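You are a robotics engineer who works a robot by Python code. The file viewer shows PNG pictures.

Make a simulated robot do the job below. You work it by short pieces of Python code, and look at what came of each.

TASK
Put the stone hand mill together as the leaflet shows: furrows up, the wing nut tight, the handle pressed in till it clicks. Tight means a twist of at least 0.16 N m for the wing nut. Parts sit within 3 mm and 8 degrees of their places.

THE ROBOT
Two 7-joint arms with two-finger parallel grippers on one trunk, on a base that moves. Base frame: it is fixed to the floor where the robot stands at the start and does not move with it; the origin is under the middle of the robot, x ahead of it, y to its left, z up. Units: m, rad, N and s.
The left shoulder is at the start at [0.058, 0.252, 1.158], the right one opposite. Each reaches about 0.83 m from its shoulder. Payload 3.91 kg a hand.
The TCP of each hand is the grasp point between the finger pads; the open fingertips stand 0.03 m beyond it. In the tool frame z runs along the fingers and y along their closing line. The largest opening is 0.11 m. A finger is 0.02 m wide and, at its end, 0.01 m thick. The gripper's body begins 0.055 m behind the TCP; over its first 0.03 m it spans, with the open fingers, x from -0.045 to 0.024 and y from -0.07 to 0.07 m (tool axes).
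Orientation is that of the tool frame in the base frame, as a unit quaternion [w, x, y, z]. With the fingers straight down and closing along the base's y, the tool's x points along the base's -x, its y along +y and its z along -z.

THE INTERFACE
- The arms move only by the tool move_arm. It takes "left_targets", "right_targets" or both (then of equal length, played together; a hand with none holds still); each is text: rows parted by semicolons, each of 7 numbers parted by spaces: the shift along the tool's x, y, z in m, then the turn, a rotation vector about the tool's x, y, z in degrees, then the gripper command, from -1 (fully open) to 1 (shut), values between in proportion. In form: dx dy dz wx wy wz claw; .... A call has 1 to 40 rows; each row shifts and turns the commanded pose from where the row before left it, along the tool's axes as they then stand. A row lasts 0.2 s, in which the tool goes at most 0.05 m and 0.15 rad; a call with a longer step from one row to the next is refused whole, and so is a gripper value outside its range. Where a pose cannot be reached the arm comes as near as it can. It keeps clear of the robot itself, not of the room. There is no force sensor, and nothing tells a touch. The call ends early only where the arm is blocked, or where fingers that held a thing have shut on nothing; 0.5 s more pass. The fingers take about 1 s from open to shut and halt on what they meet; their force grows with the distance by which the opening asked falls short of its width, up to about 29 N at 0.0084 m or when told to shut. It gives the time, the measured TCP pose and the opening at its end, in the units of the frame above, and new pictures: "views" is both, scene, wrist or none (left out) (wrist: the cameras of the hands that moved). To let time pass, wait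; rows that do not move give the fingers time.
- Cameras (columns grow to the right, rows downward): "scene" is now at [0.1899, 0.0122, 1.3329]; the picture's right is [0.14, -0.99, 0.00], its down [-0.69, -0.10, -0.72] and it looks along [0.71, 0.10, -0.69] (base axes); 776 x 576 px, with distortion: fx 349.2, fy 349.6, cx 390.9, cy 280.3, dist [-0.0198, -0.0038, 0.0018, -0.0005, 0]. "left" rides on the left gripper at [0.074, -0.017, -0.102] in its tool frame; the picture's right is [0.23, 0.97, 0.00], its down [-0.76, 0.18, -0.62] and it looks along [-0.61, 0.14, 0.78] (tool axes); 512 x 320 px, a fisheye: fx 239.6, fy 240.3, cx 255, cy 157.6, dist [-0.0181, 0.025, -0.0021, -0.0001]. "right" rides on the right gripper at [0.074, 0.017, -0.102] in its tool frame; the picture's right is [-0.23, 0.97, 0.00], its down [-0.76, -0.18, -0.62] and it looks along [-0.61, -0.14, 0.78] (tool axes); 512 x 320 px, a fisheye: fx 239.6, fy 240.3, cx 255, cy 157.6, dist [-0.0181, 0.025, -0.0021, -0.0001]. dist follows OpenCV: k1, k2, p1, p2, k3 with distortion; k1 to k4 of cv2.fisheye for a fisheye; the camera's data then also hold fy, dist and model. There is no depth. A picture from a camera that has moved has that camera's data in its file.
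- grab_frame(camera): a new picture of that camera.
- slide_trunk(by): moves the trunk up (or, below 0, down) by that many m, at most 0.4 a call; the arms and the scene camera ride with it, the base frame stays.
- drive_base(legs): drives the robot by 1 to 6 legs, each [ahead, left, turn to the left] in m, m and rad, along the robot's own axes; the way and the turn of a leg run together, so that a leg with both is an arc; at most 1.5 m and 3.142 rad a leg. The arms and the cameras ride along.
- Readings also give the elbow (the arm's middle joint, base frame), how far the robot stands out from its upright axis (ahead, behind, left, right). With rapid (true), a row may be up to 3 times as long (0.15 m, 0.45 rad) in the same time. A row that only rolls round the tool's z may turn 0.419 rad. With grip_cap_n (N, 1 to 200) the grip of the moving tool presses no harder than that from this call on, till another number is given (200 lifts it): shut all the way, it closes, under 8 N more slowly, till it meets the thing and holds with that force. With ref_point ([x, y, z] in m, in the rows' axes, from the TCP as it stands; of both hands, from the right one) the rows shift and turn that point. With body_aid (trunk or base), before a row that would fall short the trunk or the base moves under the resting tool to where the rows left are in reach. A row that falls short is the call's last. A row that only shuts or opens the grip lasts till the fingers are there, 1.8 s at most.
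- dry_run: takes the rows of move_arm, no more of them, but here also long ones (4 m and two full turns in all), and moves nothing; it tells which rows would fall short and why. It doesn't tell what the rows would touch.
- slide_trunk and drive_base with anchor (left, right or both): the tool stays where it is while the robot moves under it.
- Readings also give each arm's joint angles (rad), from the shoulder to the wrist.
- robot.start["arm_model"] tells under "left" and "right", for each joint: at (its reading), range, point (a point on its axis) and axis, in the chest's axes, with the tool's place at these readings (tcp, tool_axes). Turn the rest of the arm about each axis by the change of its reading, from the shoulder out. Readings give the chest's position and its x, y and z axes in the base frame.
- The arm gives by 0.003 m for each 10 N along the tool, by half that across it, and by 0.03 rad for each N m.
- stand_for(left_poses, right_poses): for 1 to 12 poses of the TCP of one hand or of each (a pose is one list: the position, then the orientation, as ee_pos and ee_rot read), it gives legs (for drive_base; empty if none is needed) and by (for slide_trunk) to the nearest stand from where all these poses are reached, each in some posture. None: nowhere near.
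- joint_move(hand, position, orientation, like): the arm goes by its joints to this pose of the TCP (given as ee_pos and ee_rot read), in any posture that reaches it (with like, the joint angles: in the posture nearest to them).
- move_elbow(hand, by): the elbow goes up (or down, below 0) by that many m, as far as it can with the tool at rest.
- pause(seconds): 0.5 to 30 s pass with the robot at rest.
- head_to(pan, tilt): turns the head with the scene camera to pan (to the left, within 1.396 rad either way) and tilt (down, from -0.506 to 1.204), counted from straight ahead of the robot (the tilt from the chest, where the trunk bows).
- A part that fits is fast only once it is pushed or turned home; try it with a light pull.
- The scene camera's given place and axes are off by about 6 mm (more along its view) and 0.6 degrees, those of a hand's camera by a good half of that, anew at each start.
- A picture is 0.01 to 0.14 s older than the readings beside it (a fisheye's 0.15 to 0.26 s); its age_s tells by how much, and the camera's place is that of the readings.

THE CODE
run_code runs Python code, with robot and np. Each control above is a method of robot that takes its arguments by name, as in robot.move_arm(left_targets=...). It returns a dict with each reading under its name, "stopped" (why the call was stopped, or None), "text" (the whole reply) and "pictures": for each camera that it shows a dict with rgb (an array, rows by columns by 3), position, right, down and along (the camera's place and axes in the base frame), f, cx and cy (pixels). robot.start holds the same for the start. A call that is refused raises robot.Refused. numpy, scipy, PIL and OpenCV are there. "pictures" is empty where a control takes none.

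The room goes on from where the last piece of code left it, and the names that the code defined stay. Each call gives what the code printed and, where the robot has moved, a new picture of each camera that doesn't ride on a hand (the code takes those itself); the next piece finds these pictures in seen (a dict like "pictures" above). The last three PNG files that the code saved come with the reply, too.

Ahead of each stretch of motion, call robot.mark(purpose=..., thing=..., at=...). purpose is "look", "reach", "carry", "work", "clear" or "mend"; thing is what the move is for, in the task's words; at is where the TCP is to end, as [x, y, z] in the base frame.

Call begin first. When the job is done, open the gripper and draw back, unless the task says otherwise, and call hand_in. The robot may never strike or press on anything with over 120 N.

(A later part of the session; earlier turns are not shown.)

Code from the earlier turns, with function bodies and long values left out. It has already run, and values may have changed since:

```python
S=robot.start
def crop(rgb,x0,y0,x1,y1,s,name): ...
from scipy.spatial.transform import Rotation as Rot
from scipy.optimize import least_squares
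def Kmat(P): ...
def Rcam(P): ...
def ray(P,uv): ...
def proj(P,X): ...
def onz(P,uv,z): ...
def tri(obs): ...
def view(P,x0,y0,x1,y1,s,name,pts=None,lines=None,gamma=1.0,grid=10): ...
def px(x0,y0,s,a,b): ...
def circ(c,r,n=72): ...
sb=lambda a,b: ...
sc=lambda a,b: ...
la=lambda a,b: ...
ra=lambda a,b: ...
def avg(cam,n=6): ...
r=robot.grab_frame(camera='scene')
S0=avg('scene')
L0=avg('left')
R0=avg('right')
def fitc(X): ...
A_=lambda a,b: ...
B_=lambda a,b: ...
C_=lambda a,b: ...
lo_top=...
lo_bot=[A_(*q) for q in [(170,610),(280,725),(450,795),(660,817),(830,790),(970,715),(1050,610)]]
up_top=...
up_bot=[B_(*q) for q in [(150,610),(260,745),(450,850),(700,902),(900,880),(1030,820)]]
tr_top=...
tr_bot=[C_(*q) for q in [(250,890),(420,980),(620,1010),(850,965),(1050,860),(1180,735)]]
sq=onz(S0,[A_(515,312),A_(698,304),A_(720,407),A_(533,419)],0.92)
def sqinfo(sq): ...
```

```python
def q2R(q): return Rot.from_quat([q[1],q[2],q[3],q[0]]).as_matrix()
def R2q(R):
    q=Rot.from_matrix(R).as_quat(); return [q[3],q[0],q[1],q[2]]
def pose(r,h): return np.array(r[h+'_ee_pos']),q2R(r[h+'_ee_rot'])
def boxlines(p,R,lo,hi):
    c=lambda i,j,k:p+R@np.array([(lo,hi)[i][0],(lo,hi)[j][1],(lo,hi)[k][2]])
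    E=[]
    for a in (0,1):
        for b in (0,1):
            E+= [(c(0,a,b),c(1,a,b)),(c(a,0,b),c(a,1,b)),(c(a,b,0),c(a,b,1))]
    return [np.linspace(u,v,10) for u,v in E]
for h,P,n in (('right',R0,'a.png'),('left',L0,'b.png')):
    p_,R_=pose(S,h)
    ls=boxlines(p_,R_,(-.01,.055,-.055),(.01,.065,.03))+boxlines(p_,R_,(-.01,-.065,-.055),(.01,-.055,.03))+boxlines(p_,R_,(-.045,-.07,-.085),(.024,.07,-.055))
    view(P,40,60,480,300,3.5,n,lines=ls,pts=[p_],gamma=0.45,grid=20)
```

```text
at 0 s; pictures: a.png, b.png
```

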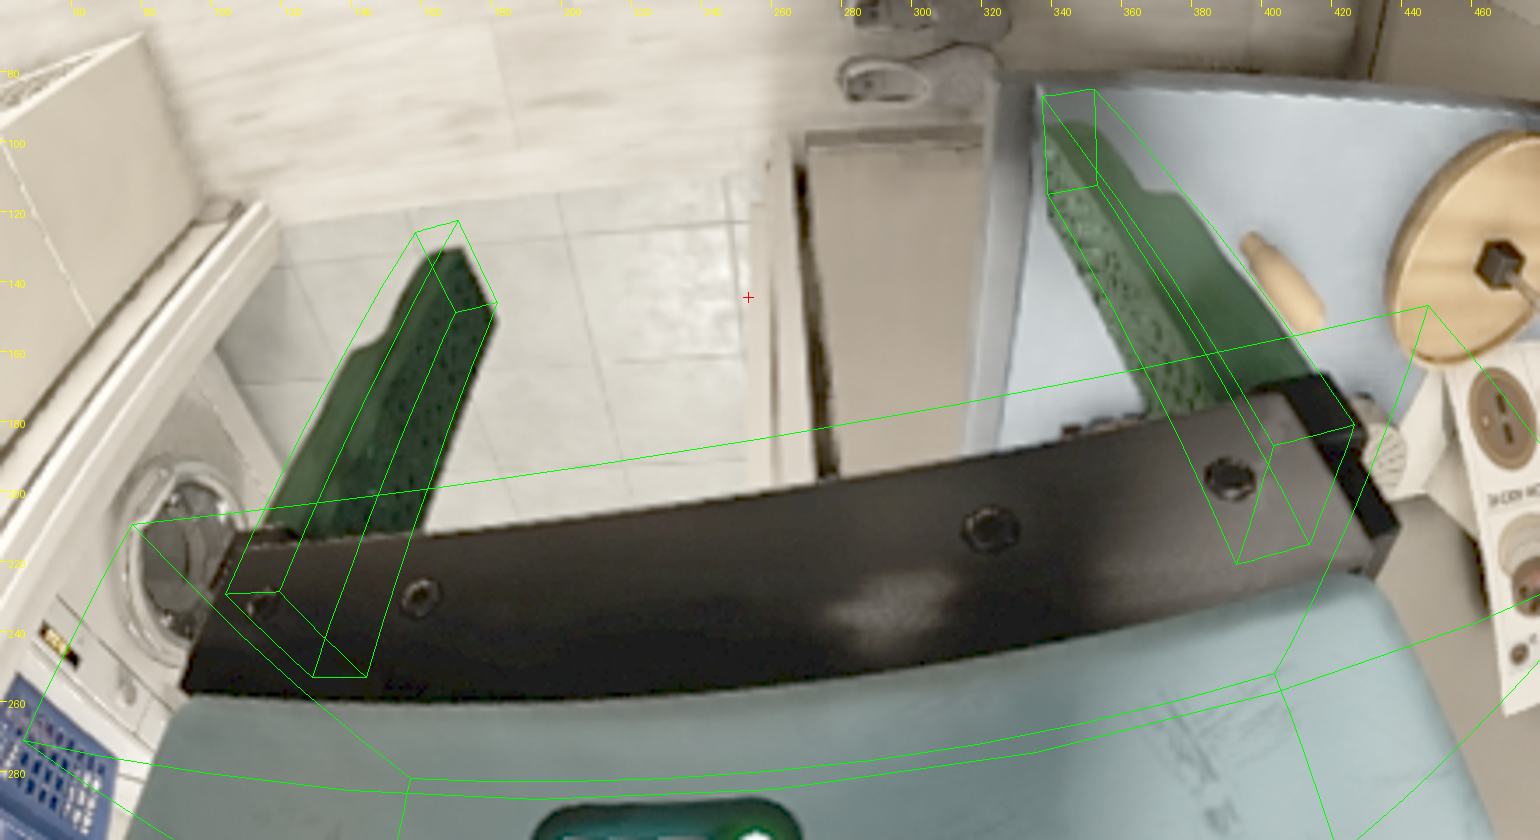

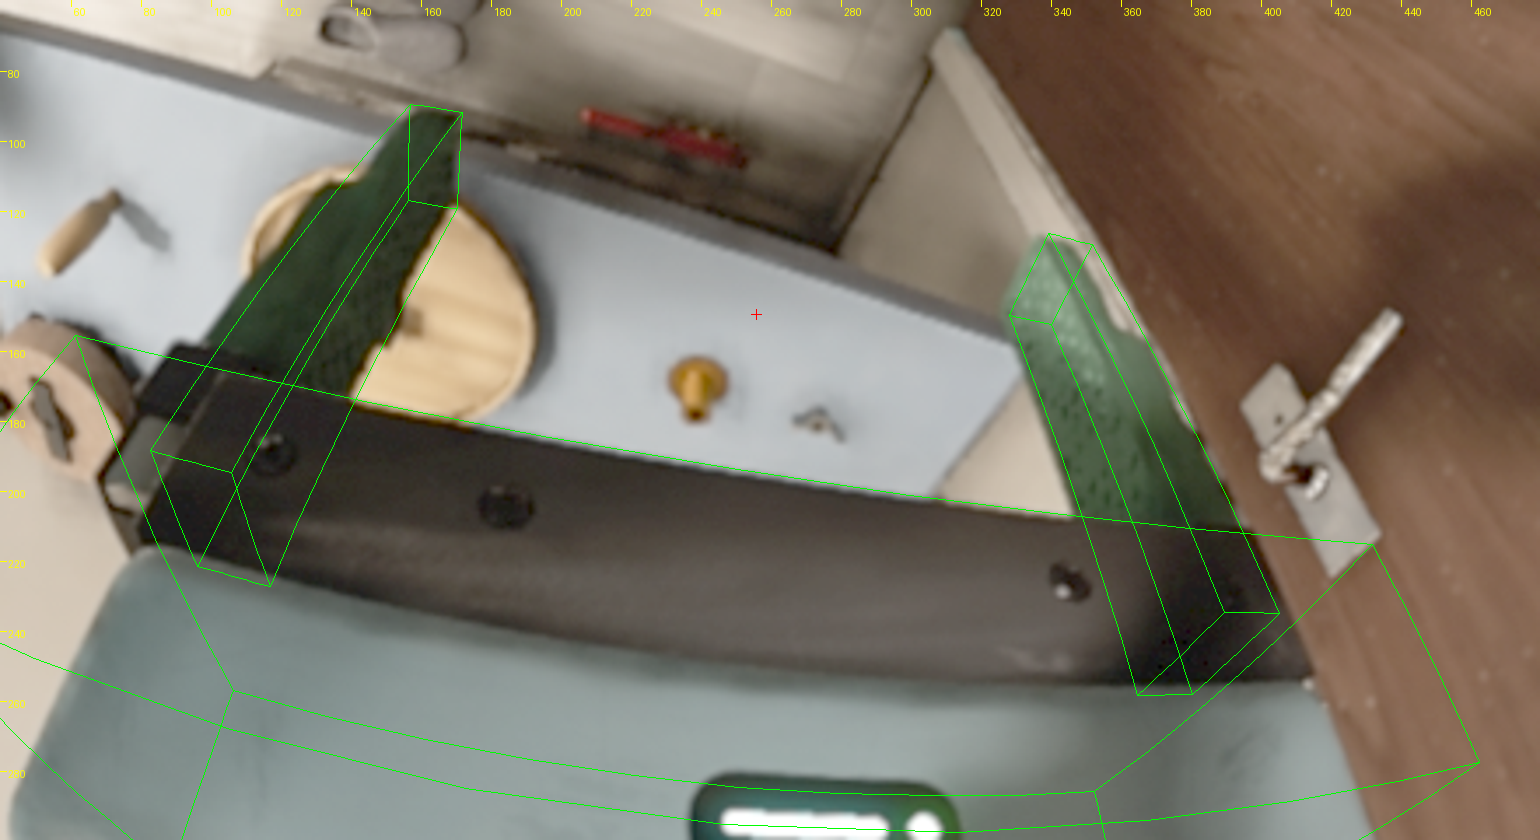

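```python
TA=np.radians(-7.7)
RT=Rot.from_euler('z',TA).as_matrix()
def T2B(v): return RT@np.array(v,float)
def B2T(v): return np.array(v,float)@RT
Rz=lambda a:Rot.from_euler('z',a,degrees=True).as_matrix()
Ry=lambda a:Rot.from_euler('y',a,degrees=True).as_matrix()
Rx=lambda a:Rot.from_euler('x',a,degrees=True).as_matrix()
RD=np.diag([-1.,1,-1])
def ori(head=0,pitch=0,roll=0):
    # fingers point toward heading 'head' (deg, base), 'pitch' from straight down, then roll about tool z
    return Rz(head)@Ry(-pitch)@RD@Rz(roll)
def P7(p,R): return [float(v) for v in list(p)+R2q(R)]
print(ori(0,45,180))
lo=np.array([0.783,0.04,0.903]);sp=np.array([0.595,0.172,0.90])
def twohand(c,dyaw=0):
    aL=-7.7+108+dyaw;aR=-7.7-90+dyaw
    RL=ori(aL-90,45,180); pL=c+Rz(aL)@[0.089,0,0]-RL@[0,0,0.017]
    RR=ori(aR+180,12,0); pR=c+Rz(aR)@[0.069,0,0]-RR@[-0.01,0,0.03]
    return (pL,RL),(pR,RR)
l1,r1=twohand(lo);l2,r2=twohand(sp+[0,0,0.11],-18);l3,r3=twohand(sp,-18)
LP=[P7(*l1),P7(*l2),P7(*l3),P7([0.62,0.39,0.915],ori(0,0,180)),P7([0.63,0.478,0.905],ori(0,0,180)),P7([0.595,0.172,1.03],ori(0,0,180))]
RP=[P7(*r1),P7(*r2),P7(*r3),P7([0.755,-0.148,0.94],ori(-8,0,0)),P7([0.595,0.172,1.05],ori(-8,0,0)),P7([0.557,-0.054,0.94],ori(0,0,0))]
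print(robot.stand_for(left_poses=LP,right_poses=RP))
dp=B2T(onz(S0,[(205,462),(140,570)],0));print(dp)
d=ray(L0,(414,197));o=L0['position'];t=(0.80-B2T(o)[1])/B2T(d)[1];print('door rose',B2T(o+t*d))
```

```text
[[ 0.7071  0.      0.7071]
 [ 0.     -1.      0.    ]
 [ 0.7071  0.     -0.7071]]
{'stopped': None, 'text': 'legs: [[0.225, 0.225, 0.0]]\nby: 0.0', 'legs': [[0.225, 0.225, 0.0]], 'by': 0.0, 'pictures': {}}
[[0.4286 0.8013 0.    ]
 [0.107  0.7981 0.    ]]
door rose [0.3841 0.8    1.0231]
at 0 s; pictures: scene
```

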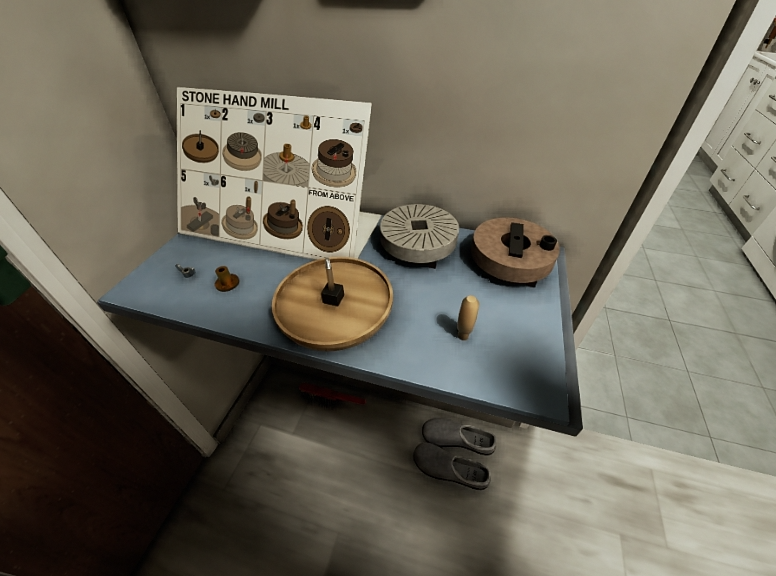

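```python
AM=S['arm_model']
def fk(h,q,full=False):
    m=AM[h];R=np.eye(3);t=np.zeros(3);pts=[]
    for i in range(7):
        a=np.array(m['axis'][i]);a=a/np.linalg.norm(a);p=np.array(m['point'][i]);th=q[i]-m['at'][i]
        pts.append(R@p+t)
        K=np.array([[0,-a[2],a[1]],[a[2],0,-a[0]],[-a[1],a[0],0]])
        Ri=np.eye(3)+np.sin(th)*K+(1-np.cos(th))*K@K
        t=R@(p-Ri@p)+t;R=R@Ri
    P=R@np.array(m['tcp'])+t;RR=R@np.array(m['tool_axes']).T
    return (P,RR,np.array(pts)) if full else (P,RR)
def chest(r): return np.array(r['chest position']),np.array(r['chest axes']).T
def chest_at(x,y,hd,dz=0):
    c,C=chest(S); Z=Rz(hd); return Z@(c-[-0.0026,-0.001,0])+[x,y,dz],Z@C
def ik(h,p,R,ch,q0=None,w=0.003):
    c,C=ch;m=AM[h];rg=np.array(m['range']);q0=np.array(m['at'] if q0 is None else q0)
    pt=C.T@(p-c);Rt=C.T@R
    def f(q):
        P,RR=fk(h,q);return np.r_[P-pt,0.2*Rot.from_matrix(RR.T@Rt).as_rotvec(),w*(q-q0)]
    s=least_squares(f,np.clip(q0,rg[:,0]+.06,rg[:,1]-.06),bounds=(rg[:,0]+.05,rg[:,1]-.05))
    return s.x,np.linalg.norm(s.fun[:3]),np.degrees(np.linalg.norm(s.fun[3:6])/.2),c+C@fk(h,s.x,True)[2][3]
for h in('left','right'):
    c,C=chest(S);P,R,pts=fk(h,S[h+'_joint angles'],True);print(c+C@P,(c+pts@C.T))
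for st in [(0.17,0.05,-7.7,0),(0.21,0.06,-7.7,0),(0.21,0.06,0,0.05)]:
    ch=chest_at(*st);print(st)
    for h,PP in(('left',LP),('right',RP)):
        for j7 in ((-2,2) if h=='left' else(-1,)):
            q=np.array(AM[h]['at']);q[6]=j7
            for P in PP:
                q,ep,er,el=ik(h,np.array(P[:3]),q2R(P[3:]),ch,q);print(' ',h,q.round(2),round(ep,3),round(er,1),B2T(el).round(2))
```

```text
[0.3204 0.3598 1.1977] [[0.0587 0.1815 1.1579]
 [0.0587 0.2515 1.1579]
 [0.0515 0.3349 1.2123]
 [0.0618 0.5241 1.351 ]
 [0.1529 0.4841 1.3765]
 [0.3206 0.3598 1.3876]
 [0.3205 0.3598 1.3327]]
[ 0.3219 -0.3291  1.1856] [[ 0.0587 -0.1825  1.1579]
 [ 0.0587 -0.2525  1.1579]
 [ 0.0667 -0.3428  1.1998]
 [ 0.1103 -0.5446  1.3117]
 [ 0.1889 -0.4874  1.3447]
 [ 0.3217 -0.3291  1.3756]
 [ 0.3217 -0.3292  1.3206]]
(0.17, 0.05, -7.7, 0)
  left [-1.1   2.52  1.21  1.98  0.67 -1.33 -1.26] 0.02 5.1 [0.51 0.5  1.16]
  left [-0.74  1.94  1.23  2.46  1.11 -1.29 -1.81] 0.045 10.6 [0.36 0.63 1.21]
  left [-1.06  1.99  0.97  2.46  0.4  -1.16 -1.48] 0.039 4.2 [0.38 0.62 1.15]
  left [-0.91  1.77  1.14  2.1   1.51 -1.37 -2.29] 0.0 0.0 [0.32 0.65 1.17]
  left [-0.91  1.64  1.14  1.93  1.51 -1.37 -2.58] 0.0 0.0 [0.27 0.66 1.16]
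  left [-0.74  2.36  1.31  2.15  1.83 -1.44 -1.69] 0.0 0.0 [0.46 0.54 1.25]
  left [-0.82  2.52  0.5   2.04  2.81  0.86  2.79] 0.049 36.6 [0.5  0.51 1.22]
  left [ 0.15  2.52 -0.18  2.46  2.81  0.26  2.82] 0.049 17.9 [0.33 0.52 1.41]
  left [-0.47  2.52 -0.03  2.46  2.81  0.91  2.71] 0.038 11.1 [0.45 0.52 1.3 ]
  left [-0.16  2.52 -0.27  2.04  2.8  -0.42  2.95] 0.016 12.2 [0.39 0.53 1.36]
  left [-0.19  2.52 -0.37  1.9   2.73 -0.47  2.95] 0.005 3.6 [0.4  0.53 1.36]
  left [ 0.01  2.52  0.1   2.26  2.81 -0.44  2.95] 0.065 36.8 [0.36 0.52 1.39]
  right [-1.1   2.52  1.31  1.9  -2.02  0.8  -2.95] 0.085 31.9 [ 0.51 -0.35  1.16]
  right [-1.02  2.52  1.57  2.25 -1.58  0.97 -2.75] 0.103 23.2 [ 0.51 -0.35  1.19]
  right [-1.1   2.52  1.35  2.25 -1.81  0.82 -2.72] 0.114 22.1 [ 0.51 -0.35  1.16]
  right [-1.1   2.52  1.44  1.6  -1.57  1.23 -2.17] 0.05 12.9 [ 0.51 -0.35  1.16]
  right [-1.02  2.52  1.57  2.2  -1.52  0.91 -1.54] 0.177 38.2 [ 0.51 -0.35  1.19]
  right [-1.1   2.52  1.44  2.16 -1.62  1.3  -1.74] 0.036 9.5 [ 0.51 -0.35  1.16]
(0.21, 0.06, -7.7, 0)
  left [-1.1   2.52  1.21  2.1   0.65 -1.41 -1.19] 0.022 5.9 [0.55 0.51 1.16]
  left [-0.68  2.03  1.23  2.46  1.27 -1.36 -1.75] 0.065 16.7 [0.42 0.63 1.23]
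  left [-1.02  2.11  0.9   2.46  0.45 -1.22 -1.38] 0.069 7.9 [0.45 0.61 1.16]
  left [-0.84  1.7   1.06  2.25  1.47 -1.38 -2.2 ] 0.0 0.0 [0.33 0.67 1.16]
  left [-0.83  1.53  1.07  2.08  1.46 -1.41 -2.52] 0.0 0.0 [0.28 0.67 1.15]
  left [-0.69  2.38  1.29  2.27  1.85 -1.4  -1.56] 0.0 0.0 [0.5  0.55 1.26]
  left [-1.1   2.44  0.75  2.18  2.81  1.25  2.46] 0.047 36.9 [0.53 0.54 1.15]
  left [ 0.2   2.52 -0.18  2.46  2.81  0.1   2.86] 0.069 22.6 [0.35 0.54 1.41]
  left [-0.54  2.52  0.01  2.46  2.81  0.92  2.7 ] 0.068 12.6 [0.5  0.53 1.29]
  left [-0.09  2.52 -0.34  2.18  2.78 -0.32  2.95] 0.017 13.1 [0.42 0.54 1.37]
  left [-0.12  2.52 -0.44  2.05  2.7  -0.38  2.95] 0.006 4.6 [0.42 0.55 1.37]
  left [ 0.08  2.52  0.04  2.42  2.81 -0.32  2.95] 0.071 37.6 [0.38 0.53 1.4 ]
  right [-1.1   2.52  1.32  1.95 -1.97  0.89 -2.95] 0.066 27.8 [ 0.55 -0.34  1.16]
  right [-1.    2.52  1.57  2.33 -1.56  0.99 -2.67] 0.093 21.3 [ 0.55 -0.33  1.2 ]
  right [-1.1   2.52  1.34  2.33 -1.83  0.86 -2.64] 0.102 20.6 [ 0.55 -0.34  1.16]
  right [-1.1   2.52  1.44  1.65 -1.56  1.32 -2.11] 0.03 8.0 [ 0.55 -0.33  1.16]
  right [-0.99  2.52  1.57  2.26 -1.49  0.93 -1.48] 0.164 36.2 [ 0.55 -0.33  1.2 ]
  right [-1.1   2.52  1.44  2.26 -1.63  1.35 -1.64] 0.026 7.0 [ 0.55 -0.33  1.16]
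(0.21, 0.06, 0, 0.05)
  left [-1.1   2.52  1.11  2.06  0.56 -1.08 -1.23] 0.066 15.0 [0.49 0.56 1.21]
  left [-0.71  2.29  0.95  2.46  0.86 -1.17 -1.47] 0.05 9.9 [0.42 0.61 1.29]
  left [-1.1   2.34  0.75  2.46  0.11 -1.3  -1.15] 0.018 0.6 [0.44 0.6  1.2 ]
  left [-0.96  1.99  1.02  2.1   1.43 -1.2  -2.18] 0.0 0.0 [0.35 0.66 1.22]
  left [-0.96  1.84  1.    1.94  1.47 -1.19 -2.49] 0.0 0.0 [0.3  0.67 1.21]
  left [-1.09  2.52  1.56  2.18  1.61 -1.55 -1.59] 0.002 0.7 [0.49 0.55 1.22]
  left [-1.1   2.52  0.77  2.04  2.81  0.93  2.52] 0.063 35.8 [0.48 0.56 1.2 ]
  left [-0.23  2.52  0.06  2.46  2.81  0.52  2.71] 0.056 18.5 [0.39 0.56 1.4 ]
  left [-0.88  2.52  0.27  2.46  2.81  1.24  2.47] 0.022 11.0 [0.47 0.57 1.25]
  left [-0.37  2.52 -0.07  2.04  2.76 -0.29  2.95] 0.021 15.8 [0.41 0.57 1.37]
  left [-0.39  2.52 -0.17  1.89  2.69 -0.37  2.95] 0.01 7.5 [0.41 0.57 1.37]
  left [-0.24  2.52  0.27  2.32  2.81 -0.23  2.95] 0.066 38.6 [0.39 0.56 1.41]
  right [-1.07  2.52  1.16  1.88 -1.94  0.88 -2.95] 0.037 20.4 [ 0.6  -0.29  1.22]
  right [-1.1   2.52  1.54  2.33 -1.7   1.1  -2.53] 0.065 15.6 [ 0.6  -0.28  1.22]
  right [-1.1   2.52  1.21  2.3  -1.95  0.85 -2.5 ] 0.081 16.1 [ 0.6  -0.29  1.21]
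  right [-1.06  2.51  1.22  1.59 -1.51  1.26 -2.07] 0.0 0.0 [ 0.6  -0.29  1.22]
  right [-1.1   2.52  1.56  2.23 -1.6   1.03 -1.39] 0.131 30.4 [ 0.6  -0.28  1.22]
  right [-1.1   2.52  1.26  2.28 -1.74  1.3  -1.47] 0.006 1.5 [ 0.6  -0.29  1.21]
at 0 s; pictures: none, as the robot has not moved
```

```python
import time
def ikc(h,p,R,ch,q0,w=0.004):
    # IK biased to mid-range
    c,C=ch;m=AM[h];rg=np.array(m['range']);mid=rg.mean(1);half=(rg[:,1]-rg[:,0])/2
    pt=C.T@(p-c);Rt=C.T@R
    def f(q):
        P,RR=fk(h,q);return np.r_[P-pt,0.2*Rot.from_matrix(RR.T@Rt).as_rotvec(),w*((q-mid)/half)**3]
    s=least_squares(f,np.clip(q0,rg[:,0]+.06,rg[:,1]-.06),bounds=(rg[:,0]+.05,rg[:,1]-.05),max_nfev=60)
    return s.x,np.linalg.norm(s.fun[:3]),np.degrees(np.linalg.norm(s.fun[3:6])/.2),c+C@fk(h,s.x,True)[2][3]
def branches(h,p,R,ch,n=14):
    rg=np.array(AM[h]['range']);out=[];rs=np.random.RandomState(0)
    for i in range(n):
        q0=rs.uniform(rg[:,0],rg[:,1]);q0[1]=rs.uniform(0.2,1.2);q0[0]=rs.uniform(.8,2)
        q,ep,er,el=ikc(h,p,R,ch,q0)
        if ep<.002 and er<1 and not any(np.abs(q-o[0]).max()<.5 for o in out): out.append((q,el))
    return out
t0=time.time()
ch=chest_at(0.18,0.05,-7.7,0)
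for h,PP in(('left',LP),('right',RP)):
    for q,el in branches(h,np.array(PP[0][:3]),q2R(PP[0][3:]),ch):
        print(h)
        for P in PP:
            q,ep,er,el=ikc(h,np.array(P[:3]),q2R(P[3:]),ch,q);print('  ',q.round(2),round(ep,3),round(er,1),B2T(el).round(2))
print(time.time()-t0)
```

```text
left
   [ 2.    0.53 -1.9   1.94 -2.47  1.47  1.91] 0.0 0.0 [0.53 0.47 1.15]
   [ 1.91  1.21 -1.35  2.46 -2.02  1.47  1.24] 0.05 12.2 [0.38 0.63 1.15]
   [ 1.2   1.2  -1.2   2.46 -2.71  1.3   1.31] 0.046 5.2 [0.34 0.63 1.06]
   [ 1.66  1.41 -1.37  2.13 -1.69  1.48  0.86] 0.0 0.0 [0.31 0.65 1.14]
   [ 1.31  1.53 -1.05  1.96 -1.66  1.42  0.56] 0.0 0.0 [0.27 0.66 1.14]
   [ 2.25  0.81 -1.65  2.19 -1.37  1.56  1.51] 0.0 0.0 [0.48 0.55 1.22]
left
   [ 1.86  0.56 -1.73  1.94  0.59 -1.55 -1.34] 0.0 0.0 [0.53 0.48 1.11]
   [ 1.89  1.21 -1.33  2.46  1.12 -1.48 -1.9 ] 0.05 12.2 [0.38 0.63 1.15]
   [ 1.22  1.2  -1.23  2.46  0.43 -1.3  -1.82] 0.047 5.1 [0.34 0.63 1.06]
   [ 1.65  1.41 -1.36  2.13  1.45 -1.49 -2.28] 0.0 0.0 [0.31 0.65 1.13]
   [ 1.3   1.53 -1.04  1.96  1.48 -1.42 -2.58] 0.0 0.0 [0.27 0.66 1.14]
   [ 2.23  0.81 -1.62  2.19  1.76 -1.58 -1.63] 0.0 0.0 [0.48 0.55 1.21]
left
   [ 0.78 -0.16 -0.32  1.94  2.66  1.64  0.45] 0.0 0.0 [0.37 0.26 0.86]
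   [ 0.78 -0.35  0.1   2.46  2.7   1.96 -0.42] 0.079 7.6 [0.37 0.21 0.87]
   [ 0.44 -0.35  0.09  2.46  2.81  1.72 -0.35] 0.043 9.7 [0.26 0.21 0.84]
   [ 1.55 -0.35  1.26  1.97  1.9   1.96 -1.38] 0.046 5.9 [0.53 0.24 1.03]
   [ 2.3  -0.2   2.08  1.96  1.44  1.06 -1.52] 0.0 0.0 [0.55 0.29 1.24]
   [ 2.92 -0.35  2.52  2.12  1.08  1.23 -1.03] 0.099 24.5 [0.45 0.23 1.4 ]
left
   [ 1.86  0.56 -1.73  1.94  0.59 -1.55 -1.34] 0.0 0.0 [0.53 0.48 1.11]
   [ 1.89  1.21 -1.33  2.46  1.12 -1.48 -1.9 ] 0.05 12.2 [0.38 0.63 1.15]
   [ 1.22  1.2  -1.23  2.46  0.43 -1.3  -1.82] 0.047 5.1 [0.34 0.63 1.06]
   [ 1.65  1.41 -1.36  2.13  1.45 -1.49 -2.28] 0.0 0.0 [0.31 0.65 1.13]
   [ 1.3   1.53 -1.04  1.96  1.48 -1.42 -2.58] 0.0 0.0 [0.27 0.66 1.14]
   [ 2.23  0.81 -1.62  2.19  1.76 -1.58 -1.63] 0.0 0.0 [0.48 0.55 1.21]
right
   [ 1.89  0.18 -1.5   1.12  1.58 -1.4  -0.65] 0.0 0.0 [ 0.56 -0.21  1.12]
   [ 2.18  0.08 -1.54  1.85  1.65 -1.39  0.53] 0.0 0.0 [ 0.56 -0.18  1.22]
   [ 1.94  0.08 -1.65  1.86  1.38 -1.33  0.55] 0.0 0.0 [ 0.57 -0.17  1.13]
   [ 1.99  0.36 -1.64  1.26  1.58 -1.5   0.91] 0.0 0.0 [ 0.55 -0.27  1.15]
   [ 2.25 -0.28 -1.58  1.28  1.82 -1.56  1.57] 0.0 0.0 [ 0.53 -0.06  1.23]
   [ 2.06  0.41 -1.72  2.05  1.56 -1.43  1.5 ] 0.0 0.0 [ 0.55 -0.28  1.17]
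right
   [ 1.97  0.18 -1.65  1.12 -1.44  1.31  2.49] 0.0 0.0 [ 0.57 -0.21  1.14]
   [ 2.92 -0.17 -2.26  1.8  -0.4   0.65  2.95] 0.008 4.5 [ 0.45 -0.1   1.4 ]
   [ 2.81 -0.35 -2.42  1.86 -0.39  0.34  2.95] 0.005 2.8 [ 0.46 -0.04  1.36]
   [ 2.25  0.15 -2.52  0.85 -0.36  1.21  2.95] 0.044 31.5 [ 0.56 -0.21  1.22]
   [ 2.92 -0.35 -2.47  1.79  0.84  0.32  2.95] 0.054 34.2 [ 0.44 -0.05  1.39]
   [ 2.06  0.41 -1.72  2.05  1.56 -1.43  1.5 ] 0.0 0.0 [ 0.55 -0.28  1.17]
2.1541388034820557
at 0 s; pictures: none, as the robot has not moved
```

```python
def twohand(c,dyaw=0,thL=118,thR=-92,pitL=32,pitR=10,rollR=0):
    aL=-7.7+thL+dyaw;aR=-7.7+thR+dyaw
    RL=ori(-7.7+5+dyaw,pitL,180); pL=c+Rz(aL)@[0.092,0,0]-RL@[0,0,0.027]
    RR=ori(aR+180,pitR,0); pR=c+Rz(aR)@[0.066,0,0]-RR@[-0.01,0,0.03]
    return (pL,RL),(pR,RR@Rz(rollR))
l1,r1=twohand(lo);l2,r2=twohand(sp+[0,0,0.11],-18);l3,r3=twohand(sp,-18);l4,r4=twohand(lo+[-.03,0,0.08])
LP=[P7(*l1),P7(*l4),P7(*l2),P7(*l3),P7([0.62,0.39,0.915],ori(0,0,180)),P7([0.63,0.478,0.905],ori(0,0,180)),P7([0.595,0.172,1.03],ori(0,0,180))]
RP=[P7(*r1),P7(*r4),P7(*r2),P7(*r3),P7([0.755,-0.148,0.94],ori(-8,0,0)),P7([0.595,0.172,1.05],ori(-8,0,0)),P7([0.557,-0.054,0.94],ori(0,0,0))]
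for st in [(0.13,0.04,0,0),(0.15,0.04,0,0),(0.14,0.02,6,0)]:
  ch=chest_at(*st);print(st)
  for h,PP,q in(('left',LP,[1.86,0.56,-1.73,1.94,0.59,-1.55,-1.34]),('right',RP,[1.89,0.18,-1.5,1.12,1.58,-1.4,-0.65])):
        print(h)
        for P in PP:
            q,ep,er,el=ikc(h,np.array(P[:3]),q2R(P[3:]),ch,np.array(q));print('  ',q.round(2),round(ep,3),round(er,1),B2T(el).round(2))
d=ray(S0,[(320,2),(375,6),(422,8),(160,32),(255,30)]);o=S0['position'];t=(0.856-B2T(o)[0])/B2T(d)[:,0];print('wall things',B2T(o+t[:,None]*d))
view(S0,120,0,470,110,4,'a.png',gamma=.5,grid=20)
view(R0,240,70,380,210,7,'b.png',gamma=.6)
```

```text
(0.13, 0.04, 0, 0)
left
   [ 1.87  0.44 -1.61  1.65  0.91 -1.29 -1.88] 0.0 0.0 [0.44 0.47 1.12]
   [ 2.06  0.48 -1.62  1.8   1.08 -1.38 -1.81] 0.0 0.0 [0.44 0.48 1.18]
   [ 1.96  1.14 -1.39  2.38  1.23 -1.33 -2.23] 0.0 0.0 [0.27 0.63 1.16]
   [ 1.68  1.14 -1.49  2.35  0.88 -1.17 -2.18] 0.0 0.0 [0.27 0.62 1.11]
   [ 1.88  1.08 -1.57  1.81  1.49 -1.48 -2.41] 0.0 0.0 [0.29 0.62 1.14]
   [ 1.81  1.18 -1.51  1.64  1.49 -1.46 -2.68] 0.0 0.0 [0.26 0.63 1.13]
   [ 2.21  0.6  -1.64  1.88  1.75 -1.56 -1.87] 0.0 0.0 [0.41 0.52 1.22]
right
   [ 1.89  0.24 -1.49  1.    1.56 -1.42 -0.65] 0.0 0.0 [ 0.55 -0.19  1.12]
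   [ 2.05  0.33 -1.53  1.2   1.68 -1.49 -0.52] 0.0 0.0 [ 0.55 -0.22  1.18]
   [ 2.18  0.17 -1.56  1.76  1.66 -1.43  0.51] 0.0 0.0 [ 0.55 -0.17  1.22]
   [ 1.95  0.16 -1.64  1.77  1.41 -1.35  0.53] 0.0 0.0 [ 0.55 -0.16  1.14]
   [ 1.98  0.44 -1.62  1.16  1.57 -1.51  0.86] 0.0 0.0 [ 0.54 -0.26  1.15]
   [ 2.23 -0.18 -1.6   1.2   1.8  -1.59  1.51] 0.0 0.0 [ 0.52 -0.05  1.23]
   [ 2.04  0.53 -1.71  1.99  1.56 -1.45  1.46] 0.0 0.0 [ 0.54 -0.28  1.17]
(0.15, 0.04, 0, 0)
left
   [ 1.88  0.47 -1.62  1.74  0.9  -1.32 -1.82] 0.0 0.0 [0.46 0.48 1.12]
   [ 2.08  0.5  -1.63  1.88  1.08 -1.4  -1.76] 0.0 0.0 [0.45 0.49 1.18]
   [ 1.96  1.17 -1.38  2.45  1.23 -1.34 -2.2 ] 0.0 0.0 [0.29 0.63 1.16]
   [ 1.65  1.17 -1.48  2.42  0.85 -1.19 -2.15] 0.0 0.0 [0.28 0.63 1.11]
   [ 1.86  1.13 -1.56  1.89  1.48 -1.48 -2.38] 0.0 0.0 [0.3  0.63 1.13]
   [ 1.79  1.23 -1.49  1.73  1.48 -1.46 -2.65] 0.0 0.0 [0.26 0.64 1.13]
   [ 2.22  0.63 -1.64  1.96  1.76 -1.56 -1.81] 0.0 0.0 [0.43 0.52 1.22]
right
   [ 1.9   0.3  -1.51  1.14  1.56 -1.41 -0.57] 0.0 0.0 [ 0.57 -0.21  1.13]
   [ 2.06  0.37 -1.54  1.32  1.69 -1.48 -0.45] 0.0 0.0 [ 0.57 -0.23  1.18]
   [ 2.19  0.17 -1.56  1.82  1.66 -1.42  0.57] 0.0 0.0 [ 0.57 -0.16  1.22]
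   [ 1.96  0.17 -1.65  1.83  1.4  -1.35  0.6 ] 0.0 0.0 [ 0.57 -0.16  1.14]
   [ 1.99  0.5  -1.63  1.29  1.58 -1.5   0.93] 0.0 0.0 [ 0.56 -0.27  1.15]
   [ 2.24 -0.16 -1.6   1.28  1.81 -1.57  1.58] 0.0 0.0 [ 0.54 -0.06  1.23]
   [ 2.05  0.54 -1.71  2.06  1.55 -1.45  1.52] 0.0 0.0 [ 0.56 -0.29  1.17]
(0.14, 0.02, 6, 0)
left
   [ 1.87  0.36 -1.61  1.6   0.93 -1.26 -1.94] 0.0 0.0 [0.43 0.46 1.11]
   [ 2.06  0.4  -1.61  1.75  1.09 -1.35 -1.88] 0.0 0.0 [0.42 0.47 1.17]
   [ 1.98  1.06 -1.42  2.32  1.25 -1.29 -2.31] 0.0 0.0 [0.25 0.61 1.16]
   [ 1.74  1.06 -1.54  2.29  0.92 -1.13 -2.26] 0.0 0.0 [0.25 0.61 1.11]
   [ 1.91  0.96 -1.6   1.72  1.5  -1.47 -2.48] 0.0 0.0 [0.28 0.6  1.14]
   [ 1.86  1.04 -1.56  1.54  1.5  -1.46 -2.74] 0.0 0.0 [0.26 0.61 1.13]
   [ 2.21  0.52 -1.64  1.83  1.76 -1.56 -1.94] 0.0 0.0 [0.39 0.5  1.22]
right
   [ 1.89  0.41 -1.51  1.22  1.55 -1.4  -0.5 ] 0.0 0.0 [ 0.59 -0.22  1.13]
   [ 2.06  0.48 -1.54  1.39  1.68 -1.47 -0.39] 0.0 0.0 [ 0.58 -0.24  1.18]
   [ 2.19  0.23 -1.56  1.84  1.66 -1.43  0.63] 0.0 0.0 [ 0.58 -0.16  1.22]
   [ 1.96  0.23 -1.65  1.85  1.4  -1.35  0.66] 0.0 0.0 [ 0.59 -0.16  1.14]
   [ 1.99  0.62 -1.63  1.37  1.57 -1.5   1.  ] 0.0 0.0 [ 0.58 -0.29  1.15]
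   [ 2.23 -0.09 -1.61  1.3   1.81 -1.57  1.63] 0.0 0.0 [ 0.55 -0.06  1.23]
   [ 2.04  0.61 -1.71  2.1   1.54 -1.46  1.59] 0.0 0.0 [ 0.58 -0.29  1.17]
wall things [[0.856  0.3498 1.27  ]
 [0.856  0.2542 1.2667]
 [0.856  0.1771 1.2663]
 [0.856  0.7022 1.2189]
 [0.856  0.4849 1.2268]]
at 0 s; pictures: a.png, b.png
```

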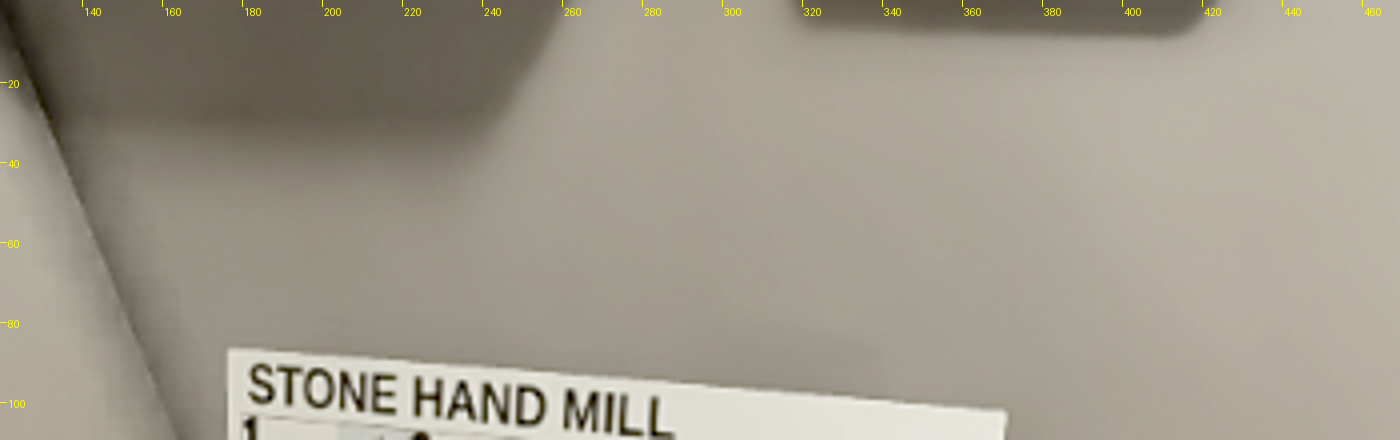

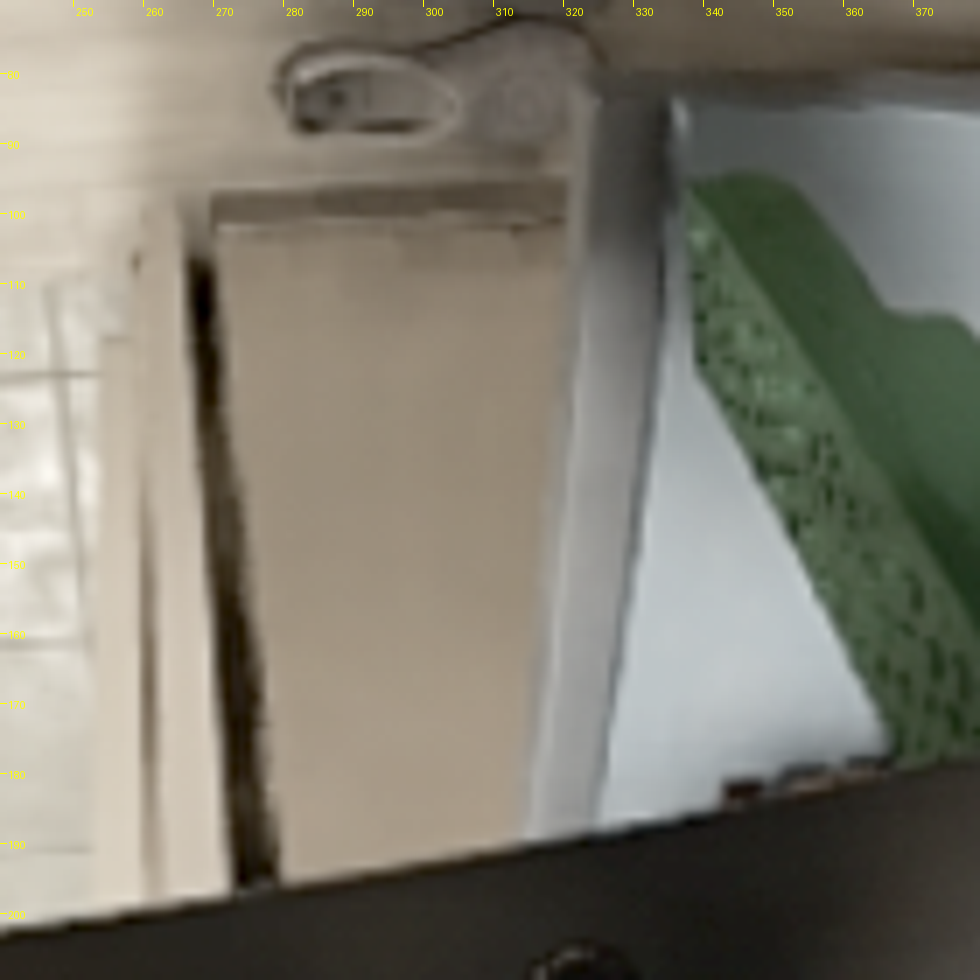

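```python
print('skirting',B2T(onz(R0,[(272,97.5),(320,95)],0)))
robot.mark(purpose='look',thing='room above the mill parts',at=S['left_ee_pos'])
r=robot.head_to(pan=0.62,tilt=0.33);print(r['text'])
S1=avg('scene',4)
view(S1,0,0,776,576,2,'a.png',gamma=.6,grid=50)
```

```text
skirting [[ 0.8719 -0.2312  0.    ]
 [ 0.8732  0.0563  0.    ]]
time: 1.3
left_ee_pos: [0.3198, 0.3601, 1.1979]
left_ee_rot: [0.001, -0.001, 1.0, 0.0]
left_gripper_width: 0.11
left_joint angles: [0.562, 2.152, 0.34, 2.124, 2.311, -1.625, 0.641]
left_elbow: [0.0617, 0.5259, 1.3534]
right_ee_pos: [0.3211, -0.3282, 1.1846]
right_ee_rot: [-0.001, -0.001, 1.0, 0.0]
right_gripper_width: 0.1102
right_joint angles: [0.243, 2.012, 0.756, 2.18, -0.901, 1.719, -2.269]
right_elbow: [0.1091, -0.5436, 1.3125]
trunk travel left (down, up): [-0.42, 0.095]
robot x, y, heading: [-0.0026, -0.001, -0.004]
stands out: [0.374, 0.283, 0.606, 0.622]
chest position: [0.0405, -0.0005, 1.1663]
chest axes: [[0.9084, 0.0, -0.4181], [0.0, 1.0, 0.0], [0.4181, 0.0, 0.9084]]
head pan, tilt: [0.62, 0.33]
at 1 s; pictures: scene, a.png
```

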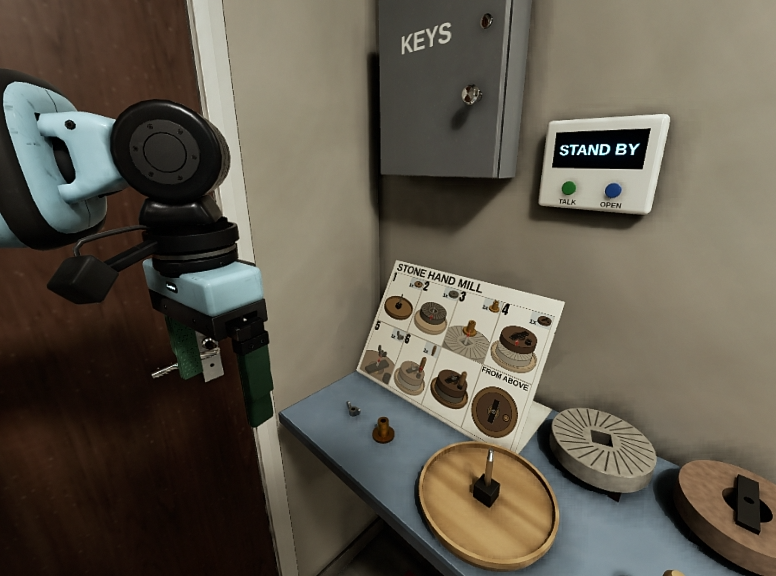

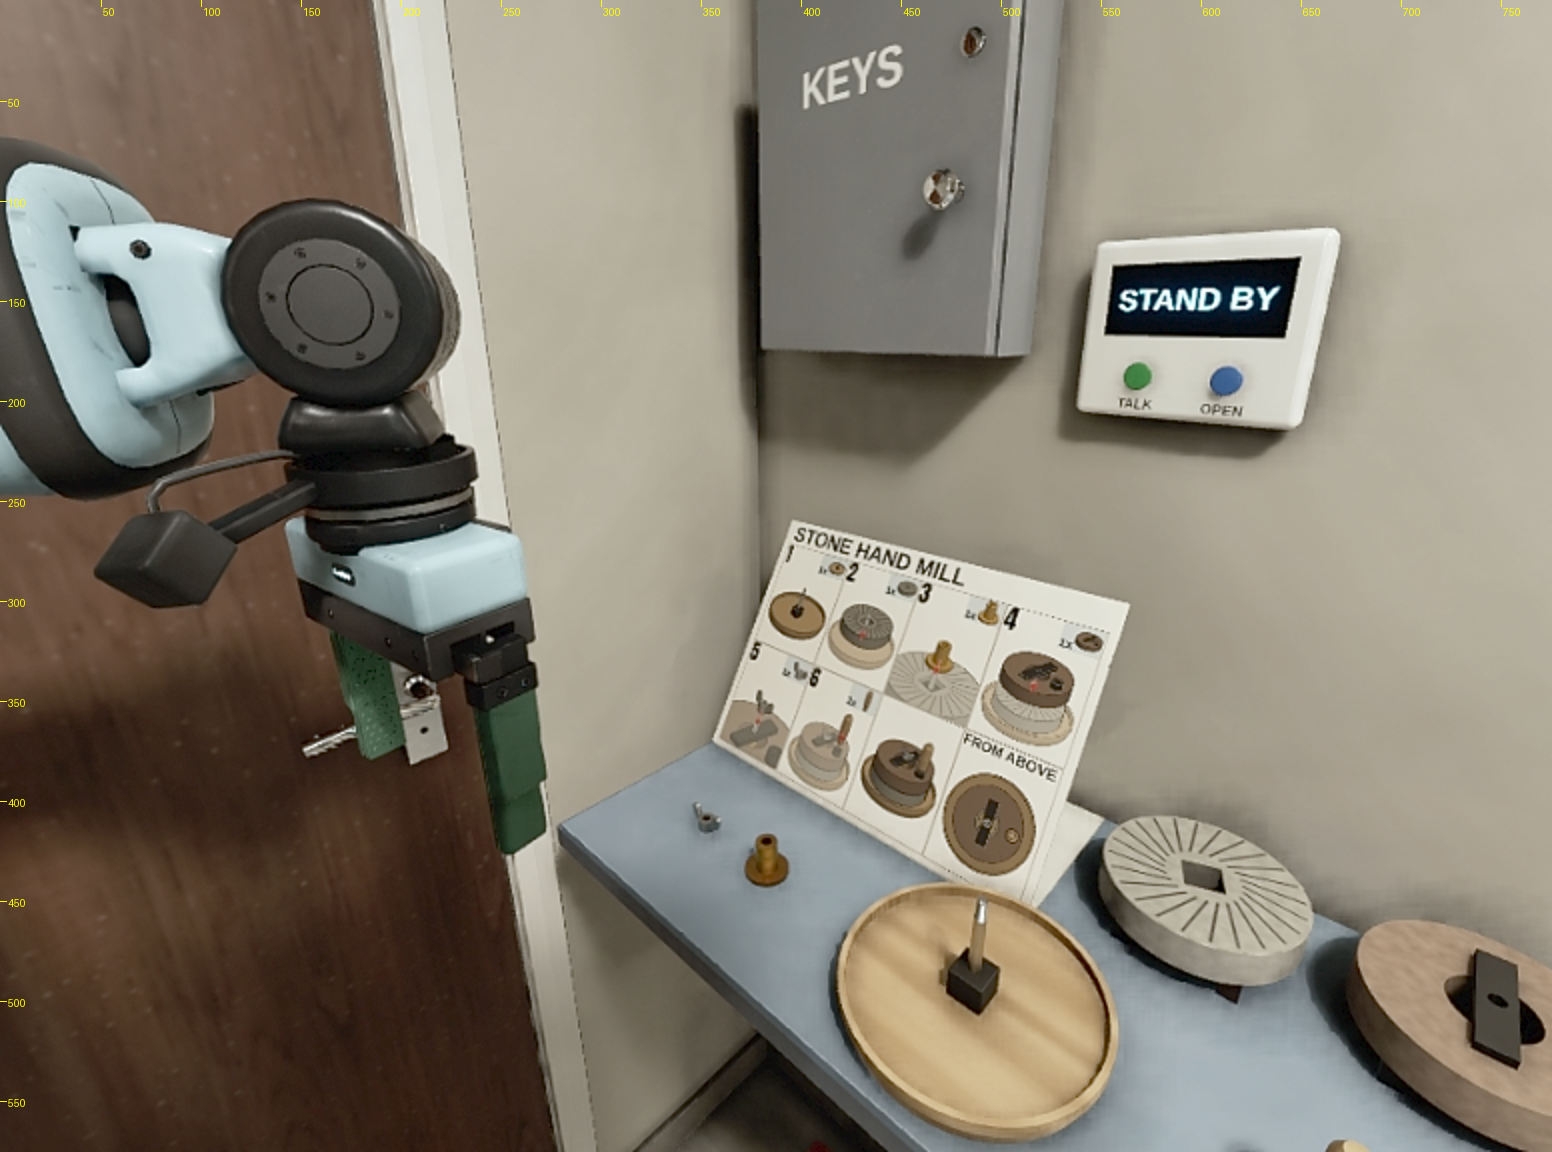

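```python
print({k:v for k,v in S1.items() if k!='rgb'})
p_,R_=pose(S,'left')
ls=boxlines(p_,R_,(-.01,.055,-.055),(.01,.065,.03))+boxlines(p_,R_,(-.01,-.065,-.055),(.01,-.055,.03))+boxlines(p_,R_,(-.024,-.055,-.085),(.024,.055,-.05))
view(S1,30,90,300,440,4,'a.png',lines=ls,pts=[p_,p_+R_@[.074,-.017,-.102],p_+R_@[0,0,-.19]],gamma=0.5,grid=20)
view(S1,345,255,575,460,6,'b.png')
view(S1,335,390,405,450,16,'c.png',gamma=.7)
```

```text
{'position': array([0.1849, 0.0573, 1.3741]), 'right': array([ 0.5803, -0.8144,  0.    ]), 'down': array([-0.2639, -0.1881, -0.946 ]), 'along': array([ 0.7704,  0.549 , -0.3241]), 'f': 349.2, 'cx': 390.9, 'cy': 280.3, 'fy': 349.6, 'dist': array([-0.0198, -0.0038,  0.0018, -0.0005,  0.    ]), 'model': 'radial', 'age_s': 0.056, 'cam': 'scene'}
at 1 s; pictures: a.png, b.png, c.png
```

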